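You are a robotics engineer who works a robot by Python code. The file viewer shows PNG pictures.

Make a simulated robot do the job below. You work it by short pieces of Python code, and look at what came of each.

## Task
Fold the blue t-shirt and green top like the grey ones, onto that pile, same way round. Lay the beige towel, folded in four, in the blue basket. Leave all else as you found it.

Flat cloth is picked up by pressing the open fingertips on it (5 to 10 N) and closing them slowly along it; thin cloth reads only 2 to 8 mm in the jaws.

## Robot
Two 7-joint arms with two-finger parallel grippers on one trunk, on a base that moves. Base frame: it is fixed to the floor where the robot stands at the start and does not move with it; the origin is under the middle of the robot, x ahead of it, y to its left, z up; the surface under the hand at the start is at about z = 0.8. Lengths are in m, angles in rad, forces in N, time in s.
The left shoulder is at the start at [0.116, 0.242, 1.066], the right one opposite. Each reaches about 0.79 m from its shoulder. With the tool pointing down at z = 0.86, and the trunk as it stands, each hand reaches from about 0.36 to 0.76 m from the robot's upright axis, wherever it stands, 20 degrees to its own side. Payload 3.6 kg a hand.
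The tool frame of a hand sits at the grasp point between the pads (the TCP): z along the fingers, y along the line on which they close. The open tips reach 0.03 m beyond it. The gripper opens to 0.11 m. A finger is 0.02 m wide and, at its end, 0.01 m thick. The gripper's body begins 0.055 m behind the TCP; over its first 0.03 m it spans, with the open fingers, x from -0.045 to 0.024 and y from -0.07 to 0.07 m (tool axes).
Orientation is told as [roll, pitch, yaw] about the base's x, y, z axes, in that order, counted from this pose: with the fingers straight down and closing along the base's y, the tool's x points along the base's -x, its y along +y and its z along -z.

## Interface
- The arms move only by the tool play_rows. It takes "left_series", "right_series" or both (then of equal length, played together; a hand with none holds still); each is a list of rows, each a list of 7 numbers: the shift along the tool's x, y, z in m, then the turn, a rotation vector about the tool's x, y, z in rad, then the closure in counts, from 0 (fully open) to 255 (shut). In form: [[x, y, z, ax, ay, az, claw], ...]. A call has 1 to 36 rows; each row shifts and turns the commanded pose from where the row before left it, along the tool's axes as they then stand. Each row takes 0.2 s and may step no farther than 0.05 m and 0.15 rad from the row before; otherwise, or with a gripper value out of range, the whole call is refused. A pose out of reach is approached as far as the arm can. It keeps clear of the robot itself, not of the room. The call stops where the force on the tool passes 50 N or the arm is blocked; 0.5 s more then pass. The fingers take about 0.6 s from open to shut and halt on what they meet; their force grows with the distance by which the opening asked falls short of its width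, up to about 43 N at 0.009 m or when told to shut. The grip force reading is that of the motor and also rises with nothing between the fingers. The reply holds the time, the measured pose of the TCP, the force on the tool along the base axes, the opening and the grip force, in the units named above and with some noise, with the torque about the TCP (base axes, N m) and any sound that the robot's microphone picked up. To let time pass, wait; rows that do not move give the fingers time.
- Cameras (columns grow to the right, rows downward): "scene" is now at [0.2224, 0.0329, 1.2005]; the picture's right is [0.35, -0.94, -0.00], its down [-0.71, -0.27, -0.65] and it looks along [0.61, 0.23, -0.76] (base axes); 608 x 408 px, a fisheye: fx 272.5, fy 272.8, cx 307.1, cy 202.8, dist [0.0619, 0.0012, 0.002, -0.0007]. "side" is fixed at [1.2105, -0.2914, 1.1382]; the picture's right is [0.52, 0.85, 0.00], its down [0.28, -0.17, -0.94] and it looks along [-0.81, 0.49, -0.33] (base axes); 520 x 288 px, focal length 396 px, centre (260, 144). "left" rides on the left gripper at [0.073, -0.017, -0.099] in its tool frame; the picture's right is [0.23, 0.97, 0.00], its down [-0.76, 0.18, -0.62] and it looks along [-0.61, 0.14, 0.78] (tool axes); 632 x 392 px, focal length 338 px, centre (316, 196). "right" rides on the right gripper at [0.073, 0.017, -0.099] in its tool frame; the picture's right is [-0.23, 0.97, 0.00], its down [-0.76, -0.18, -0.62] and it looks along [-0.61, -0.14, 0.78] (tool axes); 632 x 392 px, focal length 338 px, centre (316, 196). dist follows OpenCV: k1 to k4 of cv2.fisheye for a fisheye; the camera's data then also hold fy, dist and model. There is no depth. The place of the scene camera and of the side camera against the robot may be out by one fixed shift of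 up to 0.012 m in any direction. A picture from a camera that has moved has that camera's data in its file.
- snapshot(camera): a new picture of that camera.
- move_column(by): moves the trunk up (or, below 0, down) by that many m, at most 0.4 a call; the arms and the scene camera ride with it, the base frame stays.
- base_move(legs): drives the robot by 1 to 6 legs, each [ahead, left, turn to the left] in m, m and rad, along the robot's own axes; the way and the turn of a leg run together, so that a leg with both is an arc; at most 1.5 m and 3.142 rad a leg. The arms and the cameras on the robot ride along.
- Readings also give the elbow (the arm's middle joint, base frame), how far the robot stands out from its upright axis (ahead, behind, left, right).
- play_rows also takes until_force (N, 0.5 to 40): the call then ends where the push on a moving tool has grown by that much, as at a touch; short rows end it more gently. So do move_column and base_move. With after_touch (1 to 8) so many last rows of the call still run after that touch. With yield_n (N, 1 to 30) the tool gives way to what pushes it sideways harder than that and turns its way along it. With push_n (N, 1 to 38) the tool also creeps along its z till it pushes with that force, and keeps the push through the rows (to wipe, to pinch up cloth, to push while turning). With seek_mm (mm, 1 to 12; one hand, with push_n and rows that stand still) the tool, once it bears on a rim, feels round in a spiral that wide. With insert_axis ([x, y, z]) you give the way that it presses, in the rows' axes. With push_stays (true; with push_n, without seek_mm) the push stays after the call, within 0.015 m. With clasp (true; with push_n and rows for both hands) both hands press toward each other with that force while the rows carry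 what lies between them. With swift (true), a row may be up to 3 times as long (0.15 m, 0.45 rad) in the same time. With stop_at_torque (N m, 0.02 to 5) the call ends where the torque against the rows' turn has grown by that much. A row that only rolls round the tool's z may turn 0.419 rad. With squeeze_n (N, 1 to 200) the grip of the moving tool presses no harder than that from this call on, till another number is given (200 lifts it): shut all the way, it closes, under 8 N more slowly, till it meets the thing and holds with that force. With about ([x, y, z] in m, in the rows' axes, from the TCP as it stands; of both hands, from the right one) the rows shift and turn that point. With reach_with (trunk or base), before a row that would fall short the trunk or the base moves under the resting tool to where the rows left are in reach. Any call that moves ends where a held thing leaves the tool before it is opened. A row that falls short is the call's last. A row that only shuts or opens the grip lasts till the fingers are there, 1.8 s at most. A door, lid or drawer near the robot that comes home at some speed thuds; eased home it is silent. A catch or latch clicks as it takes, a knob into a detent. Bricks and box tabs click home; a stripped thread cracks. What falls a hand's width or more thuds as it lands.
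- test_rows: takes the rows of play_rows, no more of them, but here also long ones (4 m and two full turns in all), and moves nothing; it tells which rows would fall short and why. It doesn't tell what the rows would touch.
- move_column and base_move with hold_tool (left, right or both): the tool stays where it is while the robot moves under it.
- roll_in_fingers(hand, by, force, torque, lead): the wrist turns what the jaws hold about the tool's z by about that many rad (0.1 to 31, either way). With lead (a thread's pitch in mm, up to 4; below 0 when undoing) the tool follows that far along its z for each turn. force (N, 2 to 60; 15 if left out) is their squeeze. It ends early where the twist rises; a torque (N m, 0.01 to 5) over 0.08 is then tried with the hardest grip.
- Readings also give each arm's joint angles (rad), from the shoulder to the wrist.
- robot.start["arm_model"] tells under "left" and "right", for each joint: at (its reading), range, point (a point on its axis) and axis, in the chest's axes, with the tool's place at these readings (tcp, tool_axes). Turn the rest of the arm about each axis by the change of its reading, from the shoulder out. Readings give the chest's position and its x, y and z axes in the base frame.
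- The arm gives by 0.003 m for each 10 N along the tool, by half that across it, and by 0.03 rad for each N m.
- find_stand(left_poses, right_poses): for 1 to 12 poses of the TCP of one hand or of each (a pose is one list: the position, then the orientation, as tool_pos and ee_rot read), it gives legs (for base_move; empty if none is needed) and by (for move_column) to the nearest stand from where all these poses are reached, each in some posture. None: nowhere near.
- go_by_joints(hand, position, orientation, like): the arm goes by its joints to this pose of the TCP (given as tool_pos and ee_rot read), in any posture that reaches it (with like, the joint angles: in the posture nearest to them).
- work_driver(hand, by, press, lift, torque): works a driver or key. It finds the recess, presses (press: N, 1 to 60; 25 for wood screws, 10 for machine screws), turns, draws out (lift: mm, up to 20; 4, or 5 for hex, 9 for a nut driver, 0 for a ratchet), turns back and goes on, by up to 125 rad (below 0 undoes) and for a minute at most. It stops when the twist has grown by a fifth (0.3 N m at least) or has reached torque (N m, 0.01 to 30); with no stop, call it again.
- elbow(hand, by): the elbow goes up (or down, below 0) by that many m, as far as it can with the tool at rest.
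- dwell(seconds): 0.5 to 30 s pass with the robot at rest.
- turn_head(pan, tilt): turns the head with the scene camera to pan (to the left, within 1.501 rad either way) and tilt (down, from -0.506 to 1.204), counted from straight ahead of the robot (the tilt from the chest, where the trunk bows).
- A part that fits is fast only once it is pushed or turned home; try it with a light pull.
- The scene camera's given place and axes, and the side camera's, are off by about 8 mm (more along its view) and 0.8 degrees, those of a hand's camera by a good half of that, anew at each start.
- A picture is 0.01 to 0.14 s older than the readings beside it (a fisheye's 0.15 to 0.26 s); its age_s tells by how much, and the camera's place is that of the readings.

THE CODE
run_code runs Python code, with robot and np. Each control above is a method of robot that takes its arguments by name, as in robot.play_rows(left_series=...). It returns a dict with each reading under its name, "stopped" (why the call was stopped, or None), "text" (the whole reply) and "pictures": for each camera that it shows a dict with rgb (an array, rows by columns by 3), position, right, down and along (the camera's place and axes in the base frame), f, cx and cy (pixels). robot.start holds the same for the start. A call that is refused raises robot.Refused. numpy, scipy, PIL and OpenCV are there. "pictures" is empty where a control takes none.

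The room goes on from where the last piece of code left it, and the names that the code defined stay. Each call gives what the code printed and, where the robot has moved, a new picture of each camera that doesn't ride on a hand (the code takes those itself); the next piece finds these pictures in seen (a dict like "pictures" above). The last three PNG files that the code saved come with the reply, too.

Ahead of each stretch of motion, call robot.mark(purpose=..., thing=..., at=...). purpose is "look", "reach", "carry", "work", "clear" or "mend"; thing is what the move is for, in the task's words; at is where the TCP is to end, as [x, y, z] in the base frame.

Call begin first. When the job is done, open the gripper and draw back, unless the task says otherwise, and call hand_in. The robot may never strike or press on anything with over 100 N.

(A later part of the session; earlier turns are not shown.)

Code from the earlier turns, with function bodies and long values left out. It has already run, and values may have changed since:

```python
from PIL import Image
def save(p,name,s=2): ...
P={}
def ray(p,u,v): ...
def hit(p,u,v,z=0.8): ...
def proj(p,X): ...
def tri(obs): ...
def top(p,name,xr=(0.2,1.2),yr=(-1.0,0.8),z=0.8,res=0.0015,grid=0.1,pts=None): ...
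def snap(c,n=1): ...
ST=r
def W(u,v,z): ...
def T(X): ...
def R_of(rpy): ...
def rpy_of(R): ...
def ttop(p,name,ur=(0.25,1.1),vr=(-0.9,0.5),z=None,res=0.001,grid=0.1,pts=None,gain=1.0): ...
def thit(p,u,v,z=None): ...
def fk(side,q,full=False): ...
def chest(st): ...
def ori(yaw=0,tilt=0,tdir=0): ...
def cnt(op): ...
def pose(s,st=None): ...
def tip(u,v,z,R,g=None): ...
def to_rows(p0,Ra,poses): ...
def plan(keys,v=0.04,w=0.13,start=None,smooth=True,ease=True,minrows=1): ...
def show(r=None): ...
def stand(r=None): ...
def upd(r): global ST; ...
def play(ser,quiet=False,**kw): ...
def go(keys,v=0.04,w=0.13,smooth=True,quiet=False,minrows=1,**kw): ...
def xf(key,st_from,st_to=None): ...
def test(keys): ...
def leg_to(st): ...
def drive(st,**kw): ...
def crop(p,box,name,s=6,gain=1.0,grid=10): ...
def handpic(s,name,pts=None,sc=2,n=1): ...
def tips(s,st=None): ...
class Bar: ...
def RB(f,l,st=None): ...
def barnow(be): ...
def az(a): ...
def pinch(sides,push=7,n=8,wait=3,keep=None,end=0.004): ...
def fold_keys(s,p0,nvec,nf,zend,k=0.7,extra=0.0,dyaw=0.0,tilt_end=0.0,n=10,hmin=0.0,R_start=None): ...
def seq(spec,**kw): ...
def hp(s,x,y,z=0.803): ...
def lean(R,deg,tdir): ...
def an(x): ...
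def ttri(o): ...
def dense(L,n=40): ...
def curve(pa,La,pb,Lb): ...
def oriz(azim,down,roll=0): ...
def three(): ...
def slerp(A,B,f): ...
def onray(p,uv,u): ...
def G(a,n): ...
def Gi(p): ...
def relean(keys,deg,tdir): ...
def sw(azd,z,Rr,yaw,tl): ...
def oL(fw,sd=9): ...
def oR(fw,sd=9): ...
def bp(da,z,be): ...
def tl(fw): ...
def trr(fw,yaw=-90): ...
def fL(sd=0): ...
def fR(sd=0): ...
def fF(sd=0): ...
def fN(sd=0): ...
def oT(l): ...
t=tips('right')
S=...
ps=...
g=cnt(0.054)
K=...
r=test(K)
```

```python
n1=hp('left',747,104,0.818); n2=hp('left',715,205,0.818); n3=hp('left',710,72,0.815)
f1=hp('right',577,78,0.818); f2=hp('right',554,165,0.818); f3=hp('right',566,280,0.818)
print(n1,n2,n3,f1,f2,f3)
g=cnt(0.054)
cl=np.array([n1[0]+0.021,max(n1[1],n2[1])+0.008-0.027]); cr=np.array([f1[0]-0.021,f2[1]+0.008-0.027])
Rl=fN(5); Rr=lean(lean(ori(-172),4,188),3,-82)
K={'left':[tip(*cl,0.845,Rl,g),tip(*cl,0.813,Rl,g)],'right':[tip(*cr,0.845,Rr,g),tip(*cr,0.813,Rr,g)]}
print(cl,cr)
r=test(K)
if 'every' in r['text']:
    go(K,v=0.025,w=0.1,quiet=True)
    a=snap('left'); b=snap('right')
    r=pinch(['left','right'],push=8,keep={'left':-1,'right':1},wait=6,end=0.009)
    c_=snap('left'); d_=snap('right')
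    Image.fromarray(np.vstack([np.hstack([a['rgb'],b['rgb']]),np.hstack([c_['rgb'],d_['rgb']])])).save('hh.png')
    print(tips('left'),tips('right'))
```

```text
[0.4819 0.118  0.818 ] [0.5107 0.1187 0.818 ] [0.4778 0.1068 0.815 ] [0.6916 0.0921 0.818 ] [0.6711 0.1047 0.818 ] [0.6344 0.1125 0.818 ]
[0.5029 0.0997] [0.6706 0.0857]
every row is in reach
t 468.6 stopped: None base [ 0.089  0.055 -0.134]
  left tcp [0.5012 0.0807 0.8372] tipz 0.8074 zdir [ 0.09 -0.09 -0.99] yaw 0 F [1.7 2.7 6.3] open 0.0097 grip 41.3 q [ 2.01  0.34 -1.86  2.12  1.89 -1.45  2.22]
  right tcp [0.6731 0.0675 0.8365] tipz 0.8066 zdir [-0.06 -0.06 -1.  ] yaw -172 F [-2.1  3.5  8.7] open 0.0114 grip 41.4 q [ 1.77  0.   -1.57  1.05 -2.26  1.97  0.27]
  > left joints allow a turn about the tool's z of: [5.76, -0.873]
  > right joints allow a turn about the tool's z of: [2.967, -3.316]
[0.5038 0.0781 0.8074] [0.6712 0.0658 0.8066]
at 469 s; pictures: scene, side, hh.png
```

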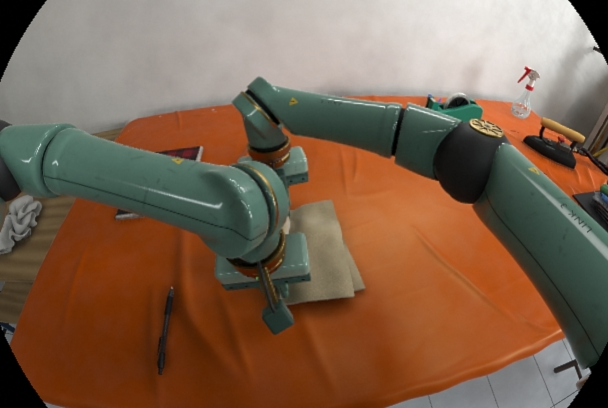

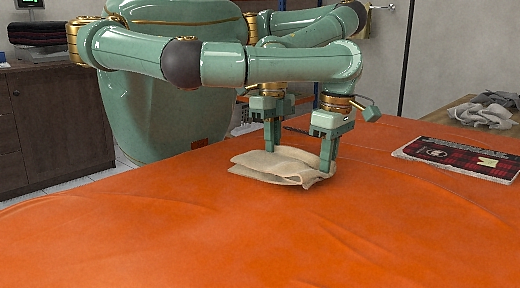

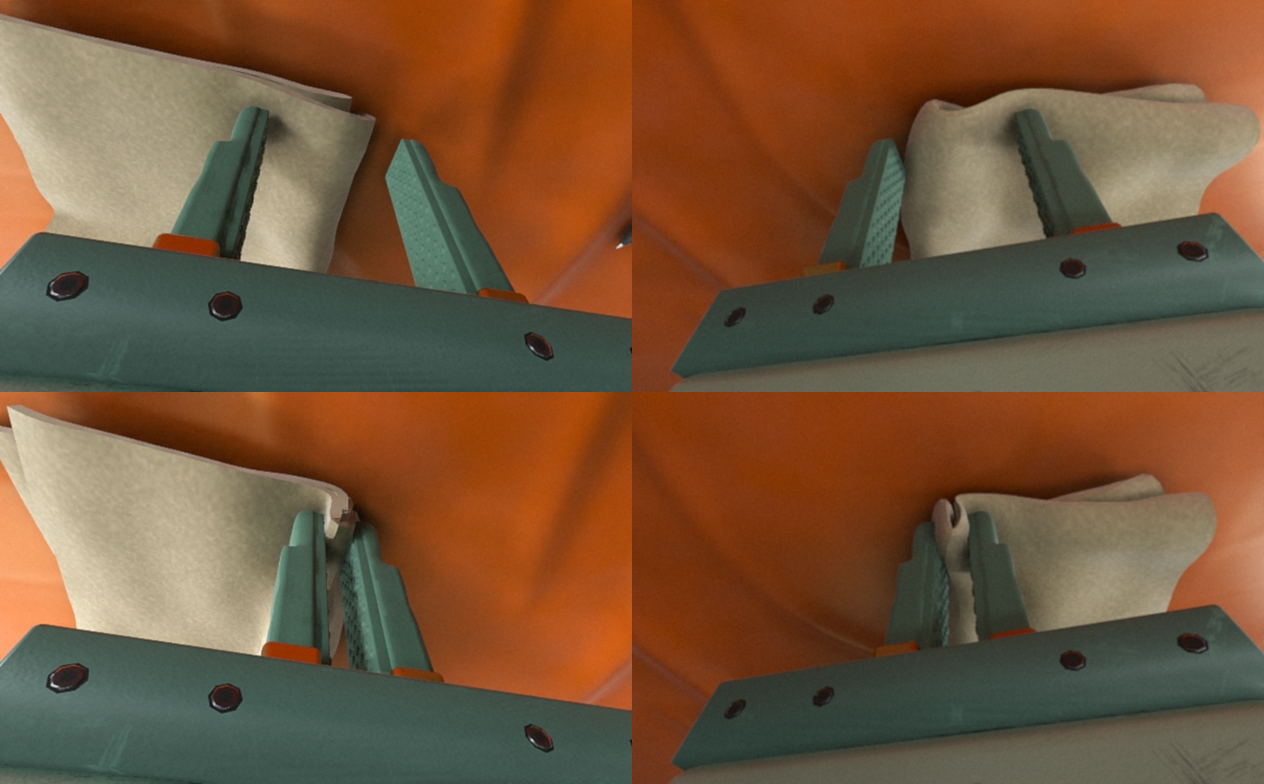

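```python
import inspect
show()
```

```text
t 468.6 stopped: None base [ 0.089  0.055 -0.134]
  left tcp [0.5012 0.0807 0.8372] tipz 0.8074 zdir [ 0.09 -0.09 -0.99] yaw 0 F [1.7 2.7 6.3] open 0.0097 grip 41.3 q [ 2.01  0.34 -1.86  2.12  1.89 -1.45  2.22]
  right tcp [0.6731 0.0675 0.8365] tipz 0.8066 zdir [-0.06 -0.06 -1.  ] yaw -172 F [-2.1  3.5  8.7] open 0.0114 grip 41.4 q [ 1.77  0.   -1.57  1.05 -2.26  1.97  0.27]
  > left joints allow a turn about the tool's z of: [5.76, -0.873]
  > right joints allow a turn about the tool's z of: [2.967, -3.316]
at 469 s; pictures: none, as the robot has not moved
```

```python
ps=snap('scene',3); pd=snap('side',3)
save(ps,'a.png')
crop(pd,(100,60,420,260),'b.png',s=4,grid=20)
ttop(ps,'c.png',ur=(0.3,0.9),vr=(-0.3,0.4),res=0.001)
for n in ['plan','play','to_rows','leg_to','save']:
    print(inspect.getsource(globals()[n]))
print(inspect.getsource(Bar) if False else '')
```

```text
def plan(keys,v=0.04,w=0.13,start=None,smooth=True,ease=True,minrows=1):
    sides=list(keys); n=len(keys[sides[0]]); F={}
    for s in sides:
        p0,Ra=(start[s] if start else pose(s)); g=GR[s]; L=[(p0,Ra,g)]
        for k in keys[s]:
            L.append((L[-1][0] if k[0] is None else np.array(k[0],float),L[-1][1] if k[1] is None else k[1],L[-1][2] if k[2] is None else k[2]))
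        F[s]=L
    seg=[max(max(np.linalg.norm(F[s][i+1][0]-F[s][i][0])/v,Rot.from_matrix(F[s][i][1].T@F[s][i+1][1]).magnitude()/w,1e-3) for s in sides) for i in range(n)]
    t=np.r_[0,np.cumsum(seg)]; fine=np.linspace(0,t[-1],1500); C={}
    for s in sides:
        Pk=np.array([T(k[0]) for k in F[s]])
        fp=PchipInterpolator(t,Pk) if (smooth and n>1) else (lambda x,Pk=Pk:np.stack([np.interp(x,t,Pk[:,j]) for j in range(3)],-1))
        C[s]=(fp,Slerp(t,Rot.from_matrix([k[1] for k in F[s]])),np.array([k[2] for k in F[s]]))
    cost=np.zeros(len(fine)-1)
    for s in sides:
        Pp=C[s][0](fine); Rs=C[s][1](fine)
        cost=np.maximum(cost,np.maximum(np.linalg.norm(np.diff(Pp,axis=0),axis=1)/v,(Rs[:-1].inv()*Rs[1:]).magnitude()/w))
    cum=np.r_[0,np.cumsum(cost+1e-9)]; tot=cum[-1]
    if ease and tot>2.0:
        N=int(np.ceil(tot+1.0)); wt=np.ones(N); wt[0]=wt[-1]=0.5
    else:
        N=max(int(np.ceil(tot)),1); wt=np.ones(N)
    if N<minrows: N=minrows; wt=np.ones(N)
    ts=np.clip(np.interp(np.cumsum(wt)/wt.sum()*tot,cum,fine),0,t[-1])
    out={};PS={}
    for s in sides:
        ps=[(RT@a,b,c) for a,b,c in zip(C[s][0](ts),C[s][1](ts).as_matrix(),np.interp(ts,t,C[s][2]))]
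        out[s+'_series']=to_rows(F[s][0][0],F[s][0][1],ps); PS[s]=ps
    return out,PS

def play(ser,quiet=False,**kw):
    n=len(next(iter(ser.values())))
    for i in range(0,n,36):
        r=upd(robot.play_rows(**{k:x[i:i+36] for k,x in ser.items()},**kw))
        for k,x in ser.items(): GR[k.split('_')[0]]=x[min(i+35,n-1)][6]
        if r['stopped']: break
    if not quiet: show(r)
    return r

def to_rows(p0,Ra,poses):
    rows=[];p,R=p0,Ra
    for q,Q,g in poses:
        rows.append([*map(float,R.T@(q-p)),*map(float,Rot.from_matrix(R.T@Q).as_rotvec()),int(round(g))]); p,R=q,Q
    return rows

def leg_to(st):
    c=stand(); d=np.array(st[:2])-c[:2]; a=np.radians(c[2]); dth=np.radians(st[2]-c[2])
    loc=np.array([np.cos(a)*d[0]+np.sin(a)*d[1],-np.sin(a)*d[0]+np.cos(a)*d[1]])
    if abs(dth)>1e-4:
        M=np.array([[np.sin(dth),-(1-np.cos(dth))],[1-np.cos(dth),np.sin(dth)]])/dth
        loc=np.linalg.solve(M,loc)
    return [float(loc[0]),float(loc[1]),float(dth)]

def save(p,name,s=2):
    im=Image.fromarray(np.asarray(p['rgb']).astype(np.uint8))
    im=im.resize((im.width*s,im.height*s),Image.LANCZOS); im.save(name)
at 469 s; pictures: a.png, b.png, c.png
```

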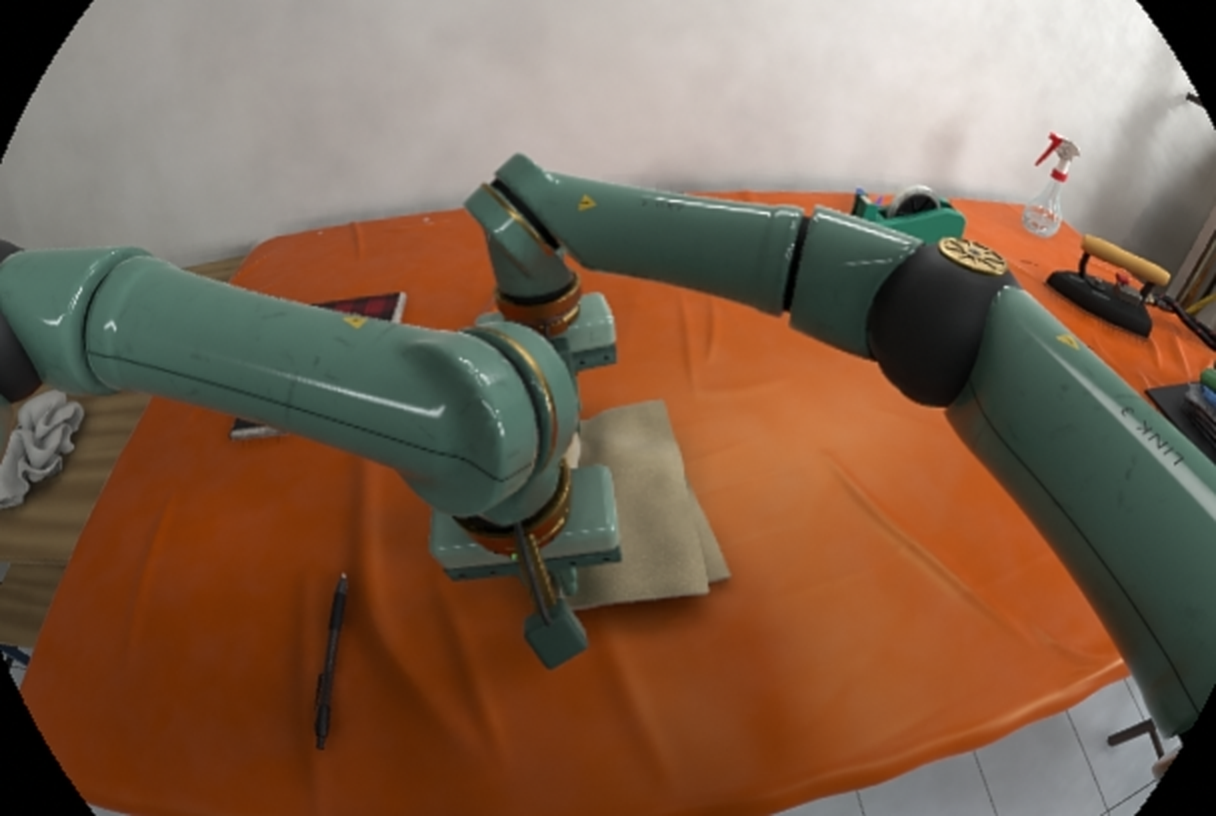

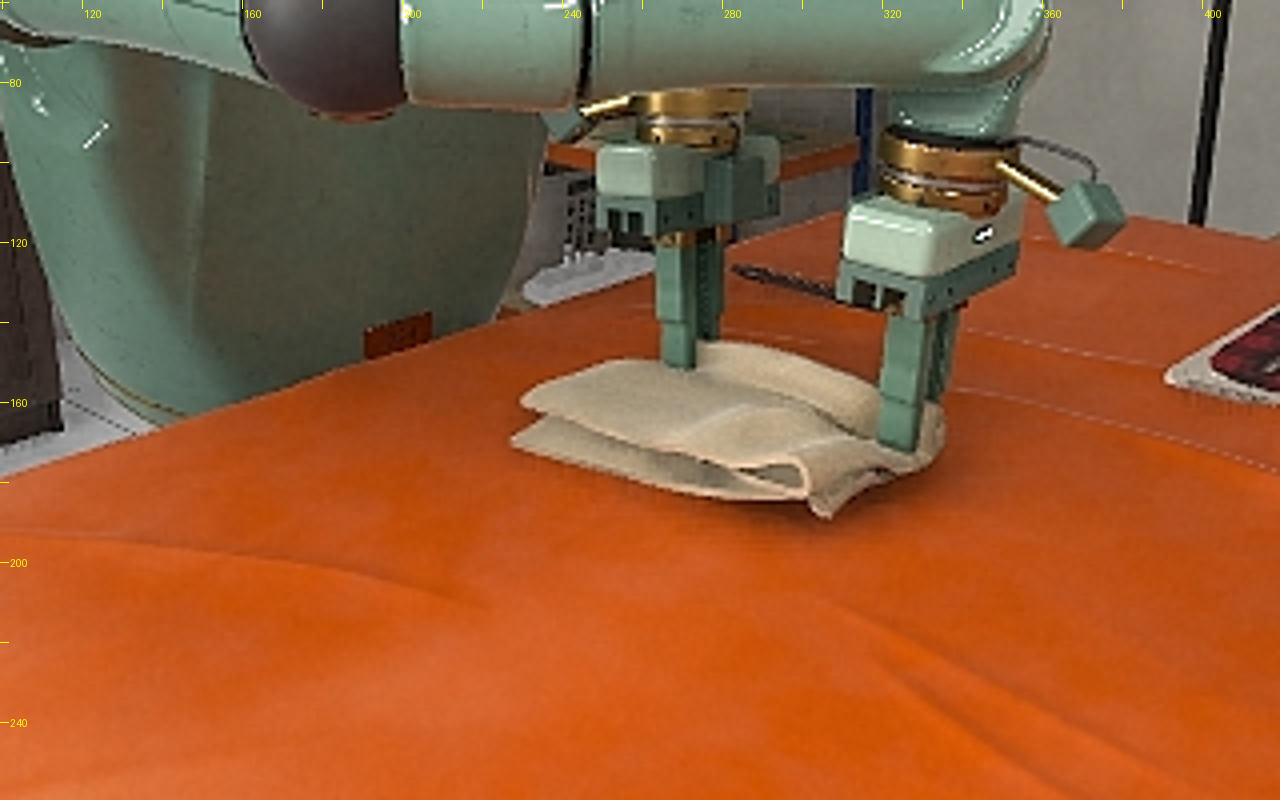

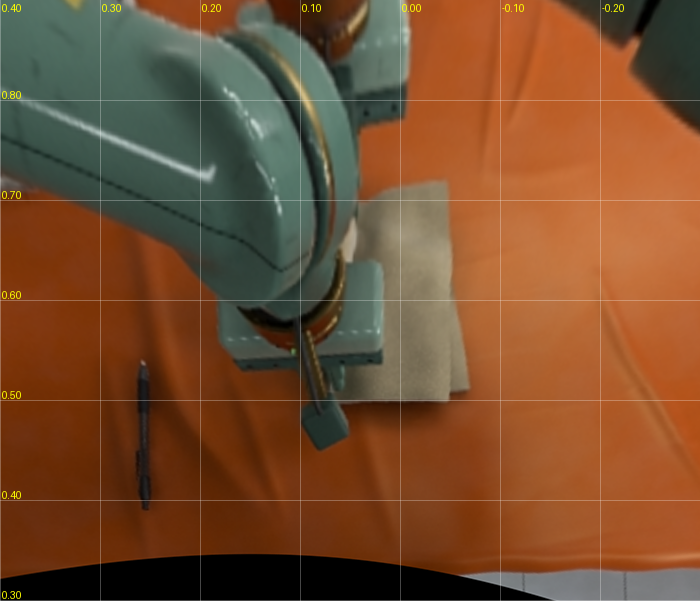

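```python
print(tips('left'),tips('right'))
RN=fN(5); RFm=lean(ori(-176,4,180),4,-90); RF=fF(5)
keys={'left':[tip(0.503,0.060,0.86,RN),tip(0.502,0.015,0.93,RN),tip(0.502,-0.02,0.985,RN)],
      'right':[tip(0.672,0.053,0.86,RFm),tip(0.674,0.013,0.93,RF),tip(0.675,-0.02,0.985,RF)]}
r=test(keys)
if 'every' in r['text']:
    robot.mark(purpose='mend',thing='beige towel',at=[float(x) for x in keys['right'][-1][0]])
    go(keys,v=0.025)
    ps=snap('scene',3); pd=snap('side',3)
    save(ps,'a.png'); crop(pd,(120,0,400,220),'b.png',s=4,grid=20)
```

```text
[0.5038 0.0781 0.8074] [0.6712 0.0658 0.8066]
every row is in reach
t 471.1 stopped: None base [ 0.089  0.055 -0.134]
  left tcp [ 0.5006 -0.0189  1.0121] tipz 0.9823 zdir [ 0.09 -0.08 -0.99] yaw -0 F [5.1 0.2 0.1] open 0.0094 grip 40.2 q [ 2.37  0.06 -1.62  1.75  2.48 -1.67  2.18]
  right tcp [ 0.6771 -0.0188  1.0126] tipz 0.9828 zdir [-0.07 -0.09 -0.99] yaw -179 F [-4.6 -0.8 -0.1] open 0.0111 grip 39.4 q [ 2.16  0.19 -1.62  1.14 -2.12  2.29  0.12]
  > left joints allow a turn about the tool's z of: [5.934, -1.396]
  > right joints allow a turn about the tool's z of: [3.142, -3.142]
at 471 s; pictures: scene, side, a.png, b.png
```

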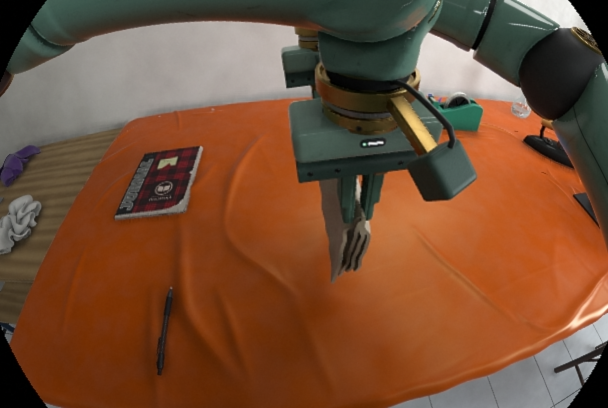

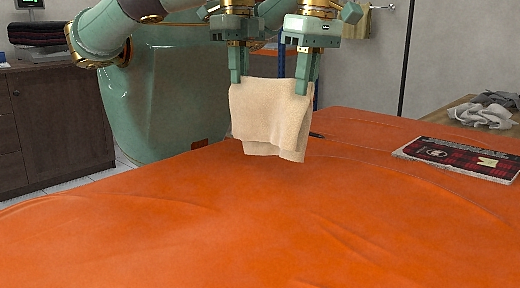

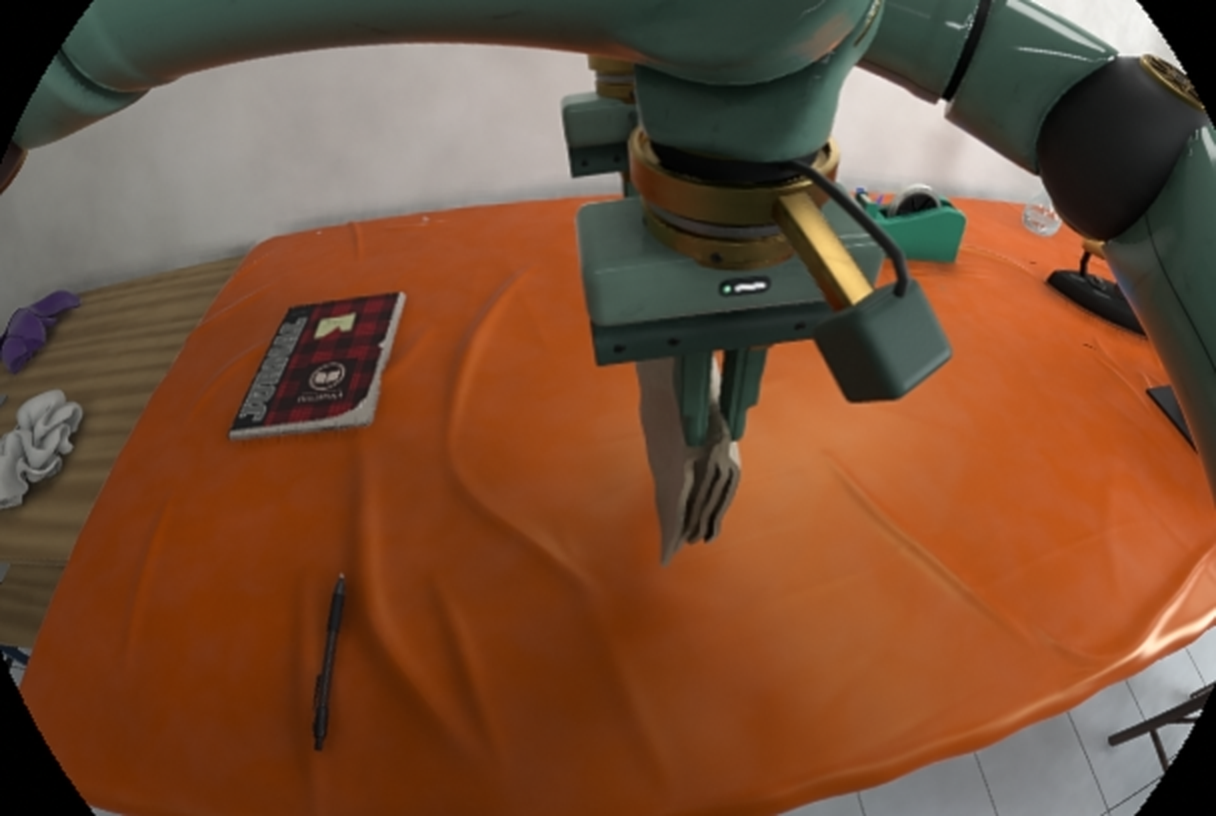

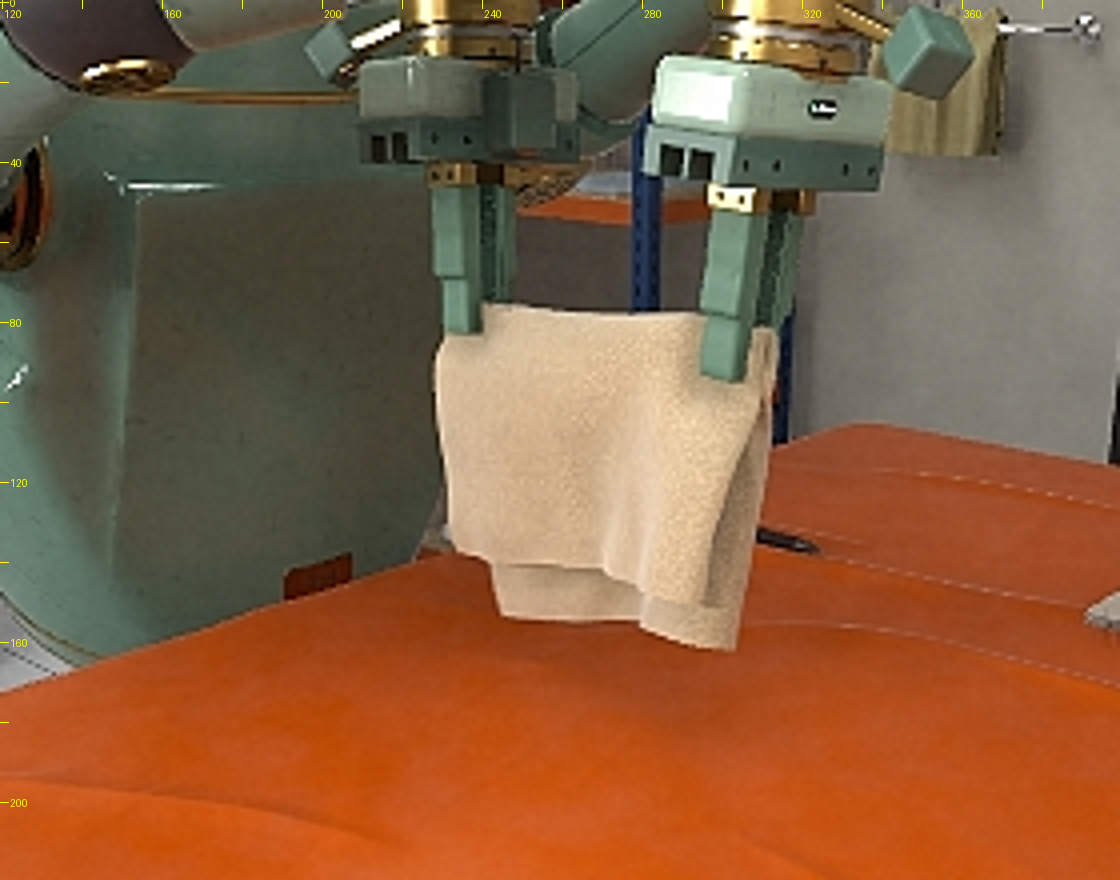

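```python
handpic('left','a.png',n=3); handpic('right','b.png',n=3)
P['hs']=ps; P['hd']=pd
crop(ps,(280,160,420,300),'c.png',s=7,gain=1.4,grid=10)
```

```text
at 473 s; pictures: a.png, b.png, c.png
```

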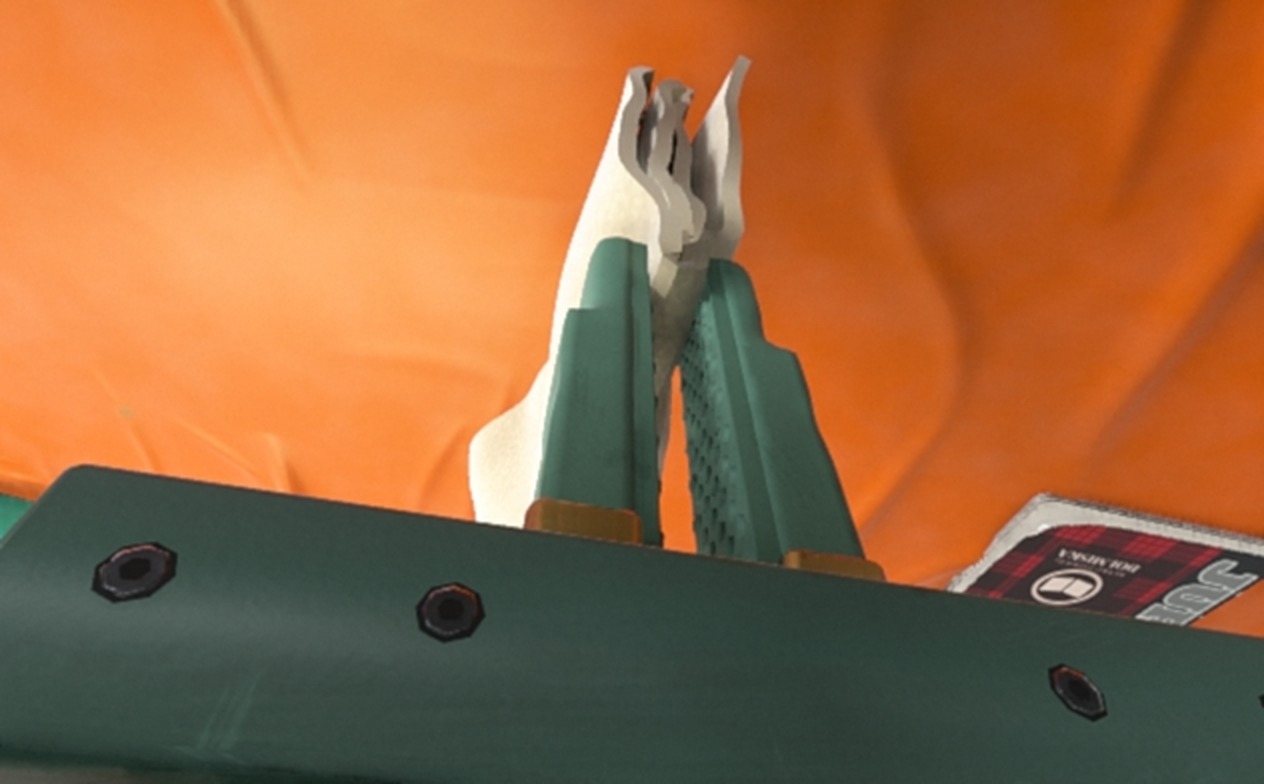

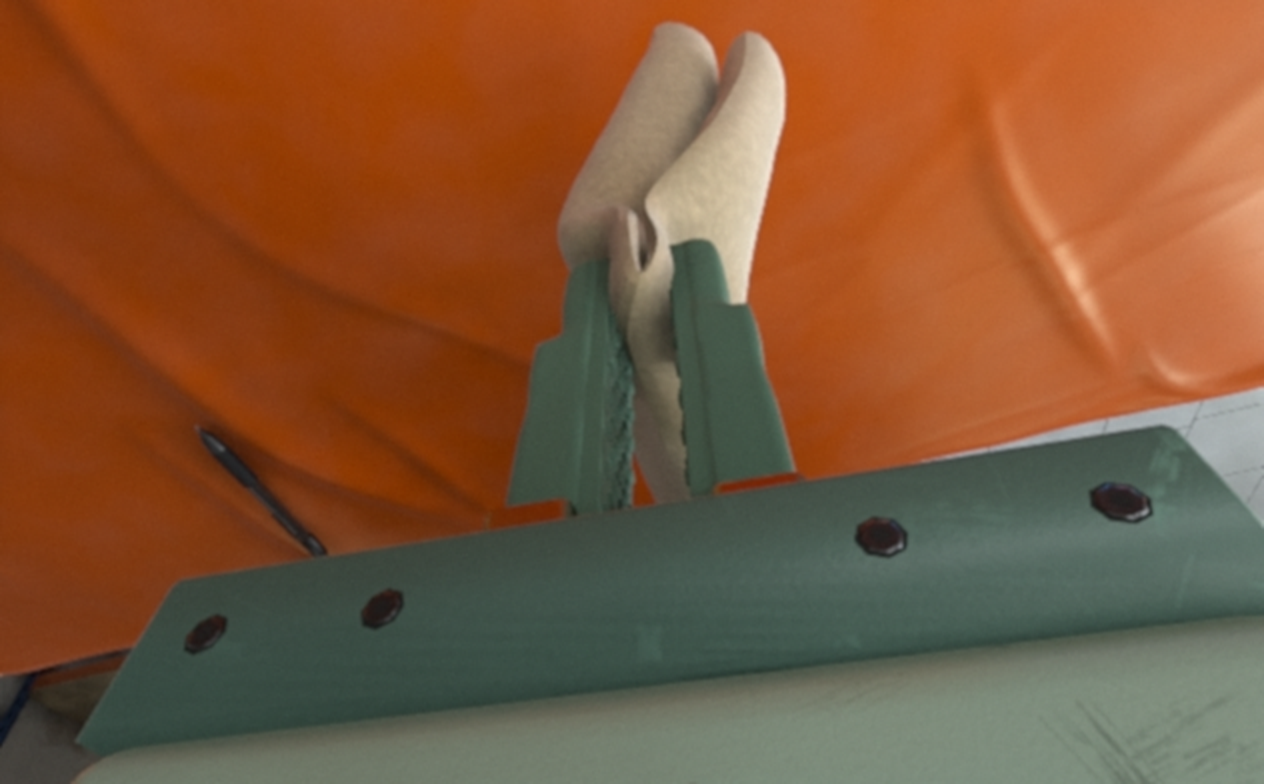

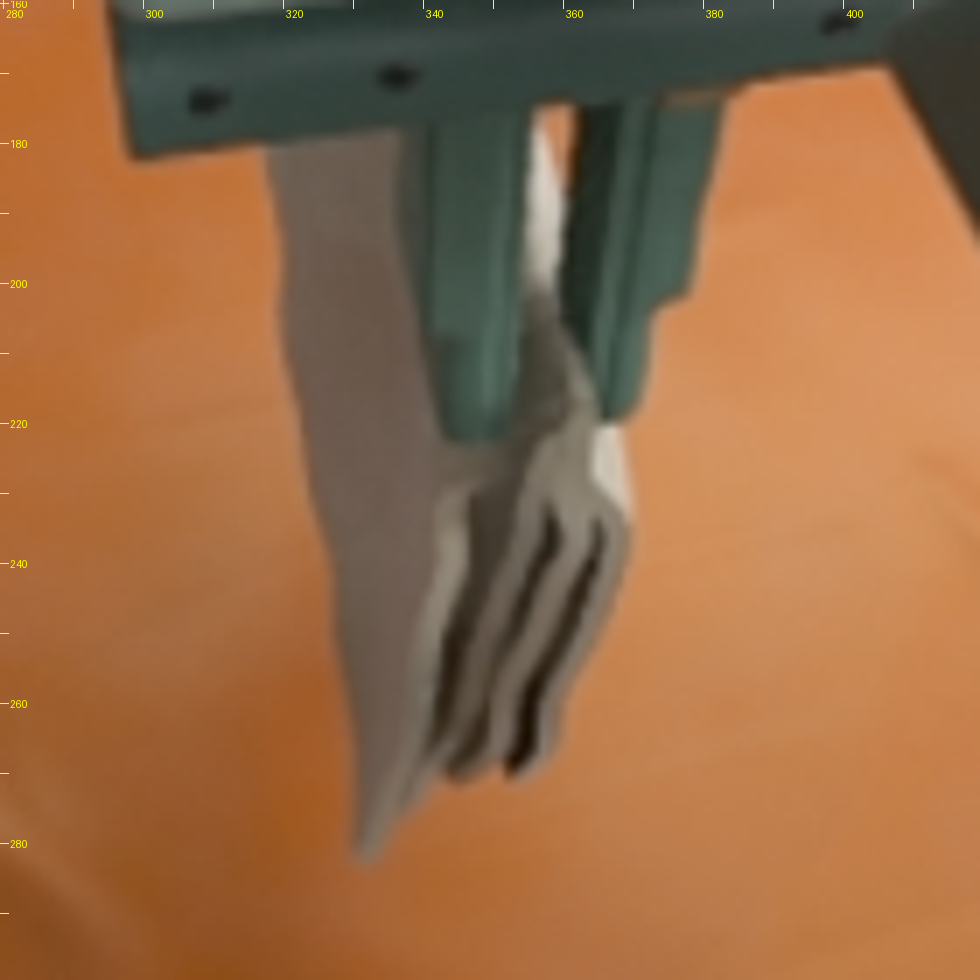

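```python
pl,pr=P['left'],P['right']
print('long far',ttri([(pd,303.75,162.5),(pr,335,12.5)]))
print('upper far',ttri([(pd,298,151.2),(pr,374,16.5)]))
print('long near',ttri([(pd,245.5,153.75),(pl,371,29),(ps,331,283)]))
print('upper near',ttri([(pd,233.75,137.5),(pl,320,35),(ps,354,270)]))
print(list(P.keys()))
save(P['pile2'],'a.png'); save(P['b5'],'b.png')
for k in ('pile2','b5'): print(k,T(P[k]['position']),T(P[k]['along']))
print(ST['text'])
```

```text
long far (array([ 0.6972, -0.0501,  0.8739]), array([0.0005, 0.0005]))
upper far (array([ 0.6973, -0.0684,  0.9006]), array([0.001, 0.001]))
long near (array([ 0.5011, -0.0051,  0.8311]), array([0.0045, 0.011 , 0.011 ]))
upper near (array([ 0.4983, -0.0367,  0.8742]), array([0.003 , 0.0063, 0.0071]))
['scene', 'left', 'right', 'side', 'sceneR', 'sceneD', 's1', 'b1', 'b2', 'b3', 'b4', 'b5', 'b6', 'b7', 'g0', 'g0s', 'g1', 'g1s', 'g2', 'g2s', 'g3', 'g4', 'g4s', 'g5', 'g6', 'g6s', 'g7', 'g7s', 'g8', 'g8s', 'g9', 'g10', 'g10s', 'g11', 'g11s', 'g_laid', 'pile', 'pile2', 'side_t', 'tw0', 'hs', 'hd']
pile2 [ 0.1883 -0.7931  1.2104] [ 0.7333 -0.1609 -0.6607]
b5 [ 0.1794 -0.7823  1.2062] [ 0.6894 -0.098  -0.7178]
clock: 471.1
left_tool_pos: [0.4903, 0.1028, 1.0121]
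left_ee_rot: [-0.084, -0.093, 0.25]
left_wrist_force: [4.9, 1.4, 0.1]
left_ft_torque: [0.02, -0.06, 0.0]
left_opening: 0.0094
left_grip_force: 40.2
left_joint angles: [2.367, 0.059, -1.621, 1.752, 2.48, -1.669, 2.176]
left_elbow: [0.398, 0.394, 1.2169]
right_tool_pos: [0.6615, 0.1456, 1.0126]
right_ee_rot: [0.091, -0.073, -2.895]
right_wrist_force: [-4.3, -1.9, -0.1]
right_ft_torque: [0.14, 0.16, 0.14]
right_opening: 0.0111
right_grip_force: 39.4
right_joint angles: [2.157, 0.192, -1.623, 1.145, -2.124, 2.292, 0.12]
right_elbow: [0.5421, -0.0901, 1.1561]
left joints allow a turn about the tool's z of: [5.934, -1.396]
right joints allow a turn about the tool's z of: [3.142, -3.142]
trunk travel left (down, up): [-0.182, 0.581]
robot x, y, heading: [0.0728, 0.0744, 0.242]
stands out: [0.69, 0.29, 0.3, 0.34]
chest position: [0.1701, 0.1, 1.068]
chest axes: [[0.9341, 0.2284, -0.2742], [-0.2375, 0.9714, -0.0001], [0.2664, 0.0652, 0.9617]]
head pan, tilt: [-0.101, 0.798]
at 473 s; pictures: a.png, b.png
```

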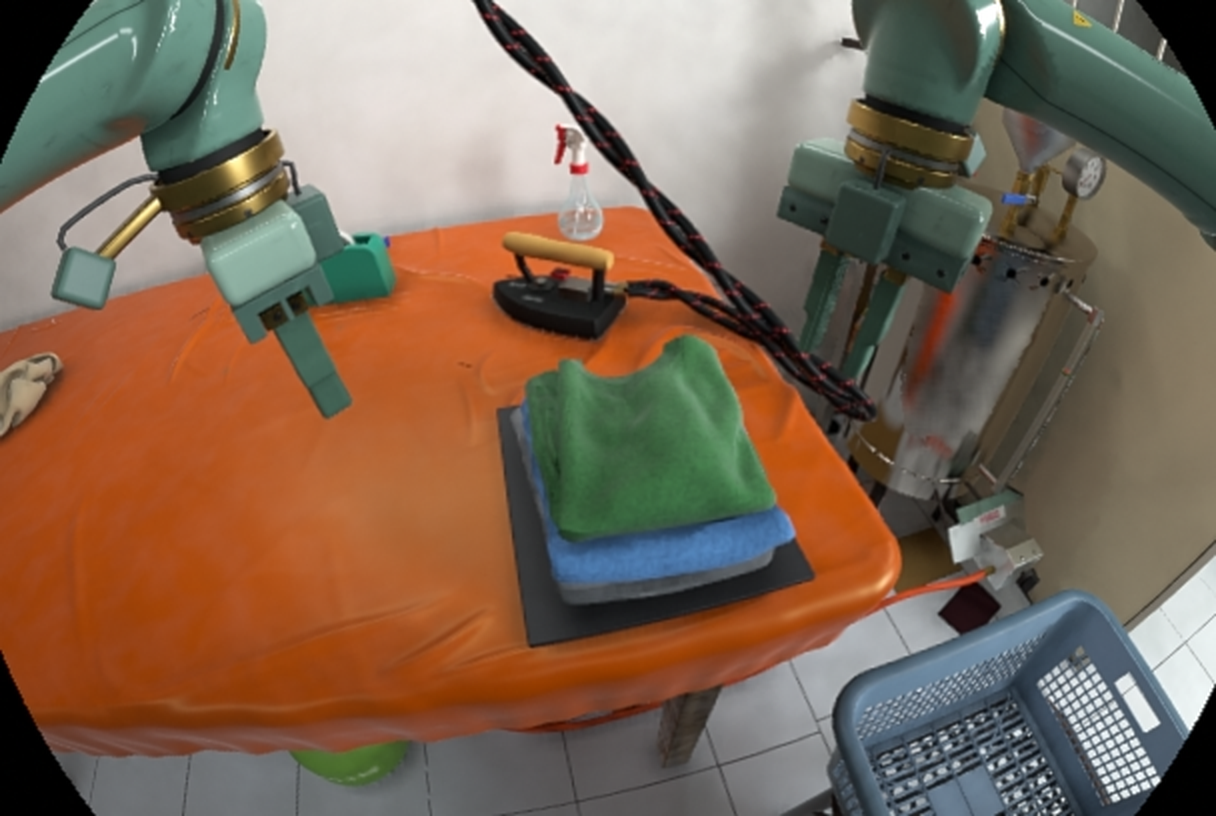

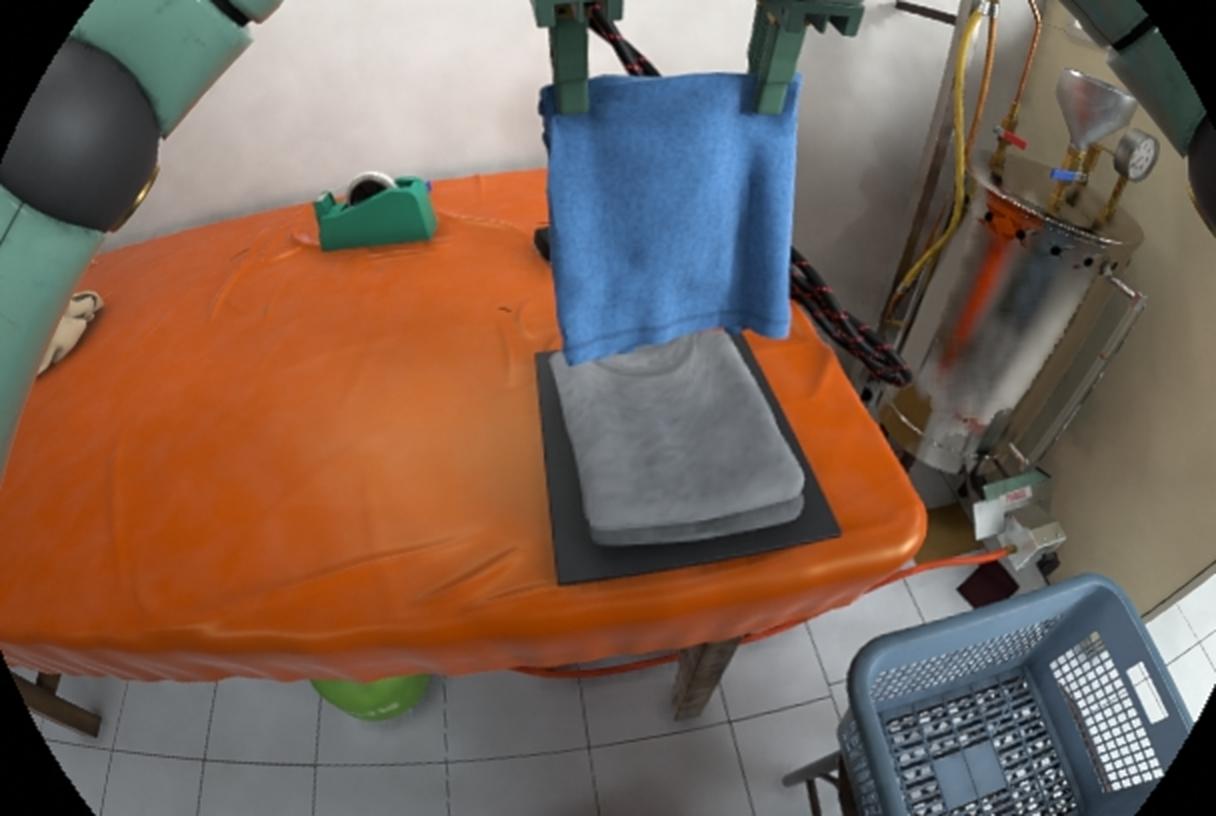

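```python
for k in P:
    p=P[k]
    if isinstance(p,dict) and 'position' in p:
        print(k,p.get('model'),T(p['position']),T(p['along']),np.round(proj(p,W(0.16,-1.24,0.55))))
save(P['sceneR'],'a.png'); save(P['sceneD'],'b.png')
print(robot.start['arm_model']['right'])
```

```text
scene fisheye [ 0.2238 -0.0219  1.2005] [ 0.649   0.0768 -0.7569] [665. 376.]
left None [ 0.4186 -0.029   1.1048] [ 0.6759  0.0807 -0.7326] [-2359. -1919.]
right None [ 0.7584 -0.0269  1.1068] [-0.6653  0.0692 -0.7434] [897.  94.]
side None [ 1.104  -0.5756  1.1382] [-0.6621  0.6738 -0.3282] [-956.  672.]
sceneR fisheye [ 0.1751 -0.1281  1.2211] [ 0.3277 -0.7252 -0.6055] [409. 186.]
sceneD fisheye [ 0.2032 -0.0507  1.1805] [ 0.4408 -0.1113 -0.8907] [612. 220.]
s1 fisheye [ 0.2513 -0.3955  1.1804] [ 0.3936 -0.227  -0.8908] [542. 197.]
b1 fisheye [ 0.2938 -0.2998  1.2067] [ 0.6727 -0.1804 -0.7176] [599. 319.]
b2 fisheye [ 0.3324 -0.3928  1.2069] [ 0.6968  0.0031 -0.7173] [614. 416.]
b3 fisheye [ 0.2897 -0.2735  1.2061] [ 0.6515  0.2463 -0.7175] [636. 508.]
b4 fisheye [ 0.2409 -0.4783  1.205 ] [ 0.6504  0.2484 -0.7178] [592. 497.]
b5 fisheye [ 0.1794 -0.7823  1.2062] [ 0.6894 -0.098  -0.7178] [494. 377.]
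b6 fisheye [ 0.1791 -0.7825  1.2061] [ 0.6895 -0.0978 -0.7176] [494. 377.]
b7 fisheye [ 0.179  -0.7824  1.2064] [ 0.6895 -0.0979 -0.7176] [494. 377.]
g0 fisheye [0.281  0.0087 1.2063] [ 0.6935  0.0629 -0.7177] [675. 389.]
g0s None [ 1.104  -0.5756  1.1382] [-0.6621  0.6738 -0.3282] [-956.  672.]
g1 fisheye [ 0.3079 -0.2098  1.1997] [ 0.6591 -0.0019 -0.752 ] [639. 376.]
g1s None [ 1.104  -0.5756  1.1382] [-0.6621  0.6738 -0.3282] [-956.  672.]
g2 fisheye [ 0.2996 -0.0067  1.2602] [ 0.953  -0.0565 -0.2976] [706. 427.]
g2s None [ 1.104  -0.5756  1.1382] [-0.6621  0.6738 -0.3282] [-956.  672.]
g3 fisheye [ 0.2995 -0.0066  1.2602] [ 0.953  -0.0565 -0.2976] [706. 427.]
g4 fisheye [ 0.2997 -0.0064  1.26  ] [ 0.953  -0.0565 -0.2975] [706. 427.]
g4s None [ 1.104  -0.5756  1.1382] [-0.6621  0.6738 -0.3282] [-956.  672.]
g5 fisheye [ 0.2995 -0.0066  1.2603] [ 0.953  -0.0565 -0.2976] [706. 427.]
g6 fisheye [ 0.2999 -0.0065  1.2595] [ 0.953  -0.0565 -0.2976] [706. 427.]
g6s None [ 1.104  -0.5756  1.1382] [-0.6621  0.6738 -0.3282] [-956.  672.]
g7 fisheye [ 0.2999 -0.0062  1.2595] [ 0.953  -0.0565 -0.2976] [706. 427.]
g7s None [ 1.104  -0.5756  1.1382] [-0.6621  0.6738 -0.3282] [-956.  672.]
g8 fisheye [ 0.2999 -0.0065  1.2596] [ 0.953  -0.0565 -0.2976] [706. 427.]
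g8s None [ 1.104  -0.5756  1.1382] [-0.6621  0.6738 -0.3282] [-956.  672.]
g9 fisheye [ 0.3    -0.0064  1.2596] [ 0.953  -0.0565 -0.2976] [706. 427.]
g10 fisheye [ 0.3003 -0.0064  1.2586] [ 0.953  -0.0565 -0.2974] [706. 427.]
g10s None [ 1.104  -0.5756  1.1382] [-0.6621  0.6738 -0.3282] [-956.  672.]
g11 fisheye [ 0.3004 -0.0067  1.2587] [ 0.953  -0.0565 -0.2976] [706. 427.]
g11s None [ 1.104  -0.5756  1.1382] [-0.6621  0.6738 -0.3282] [-956.  672.]
g_laid fisheye [ 0.2267 -0.2243  1.2226] [ 0.8132 -0.001  -0.5819] [645. 398.]
pile fisheye [ 0.1884 -0.7929  1.2107] [ 0.7331 -0.1608 -0.6609] [491. 390.]
pile2 fisheye [ 0.1883 -0.7931  1.2104] [ 0.7333 -0.1609 -0.6607] [491. 390.]
side_t None [ 1.104  -0.5756  1.1382] [-0.6621  0.6738 -0.3282] [-956.  672.]
tw0 fisheye [0.3281 0.0674 1.2104] [ 0.7456  0.0866 -0.6607] [697. 418.]
hs fisheye [0.3236 0.0456 1.2031] [ 0.6939 -0.0736 -0.7163] [662. 333.]
hd None [ 1.104  -0.5756  1.1382] [-0.6621  0.6738 -0.3282] [-956.  672.]
{'at': [2.31588, 0.32358, -1.62019, 1.61094, -1.79437, 2.03209, -2.51781], 'range': [[-1.15192, 2.96706], [-0.40143, 2.56563], [-2.56563, 2.56563], [0.03491, 2.51327], [-2.86234, 2.86234], [-2.86234, 2.86234], [-3.00197, 3.00197]], 'point': [[0.0193, -0.1739, 0.0001], [0.0193, -0.2419, 0.0001], [0.0845, -0.2717, 0.0603], [0.2444, -0.3135, 0.206], [0.287, -0.2333, 0.2391], [0.3337, -0.0455, 0.2691], [0.3484, -0.0455, 0.2161]], 'axis': [[0.0, -1.0, -0.0002], [0.6785, 0.0001, -0.7346], [0.6965, -0.3181, 0.6432], [-0.6661, 0.0467, 0.7444], [0.2386, 0.9589, 0.1534], [-0.3494, 0.7069, -0.6149], [0.2663, 0.0007, -0.9639]], 'slides': [False, False, False, False, False, False, False], 'tcp': [0.3843, -0.0454, 0.086], 'tool_axes': [[-0.9639, 0.0073, -0.2663], [0.0069, 1.0, 0.0026], [0.2663, 0.0007, -0.9639]]}
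at 473 s; pictures: a.png, b.png
```

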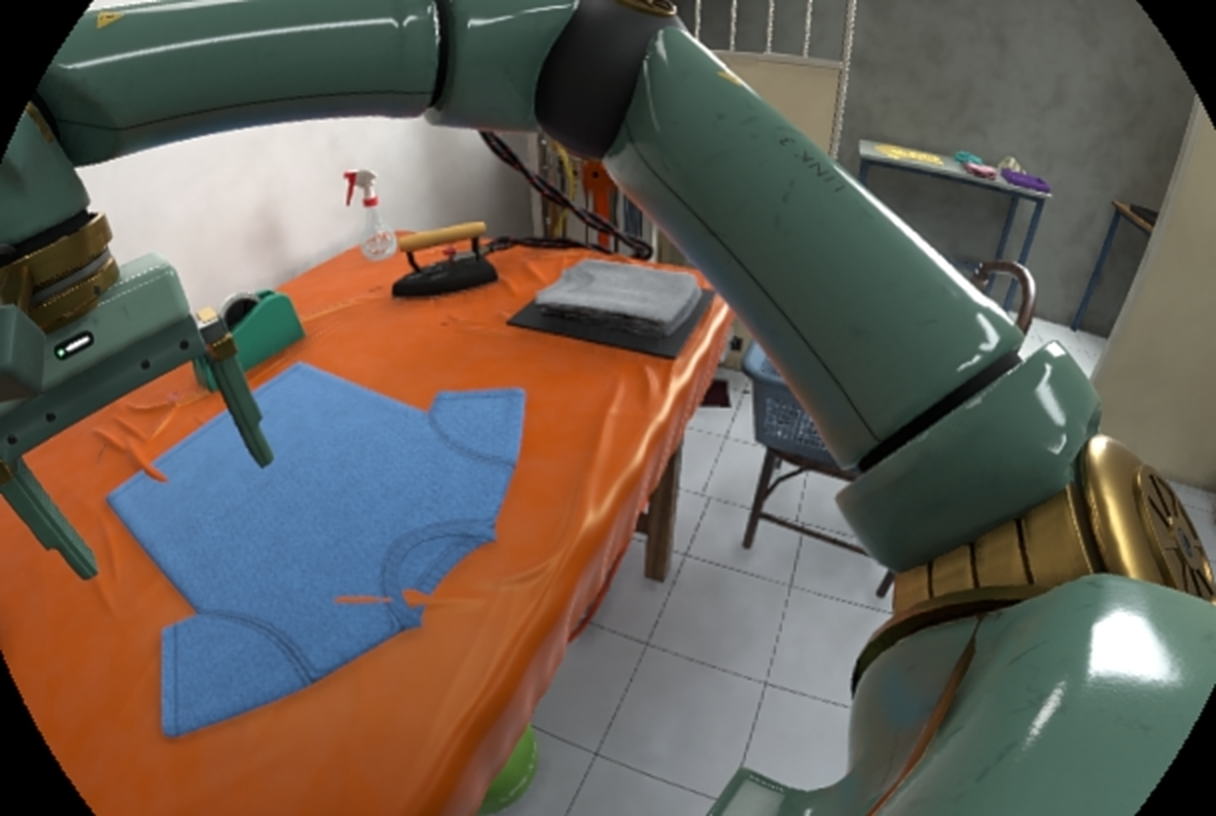

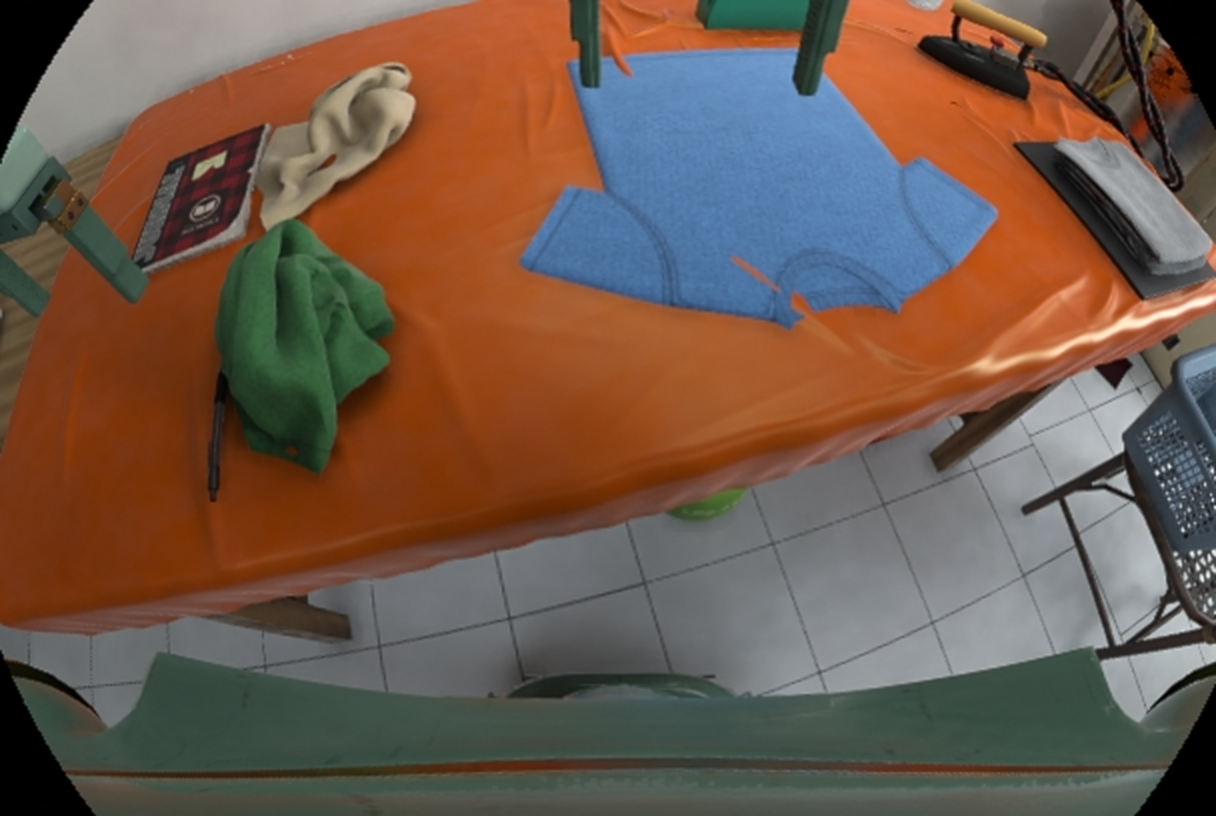

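```python
crop(P['s1'],(440,100,608,340),'a.png',s=5,gain=1.3,grid=10)
crop(P['b5'],(380,270,608,408),'b.png',s=6,gain=1.3,grid=10)
crop(P['pile2'],(380,270,608,408),'c.png',s=6,gain=1.3,grid=10)
```

```text
at 473 s; pictures: a.png, b.png, c.png
```

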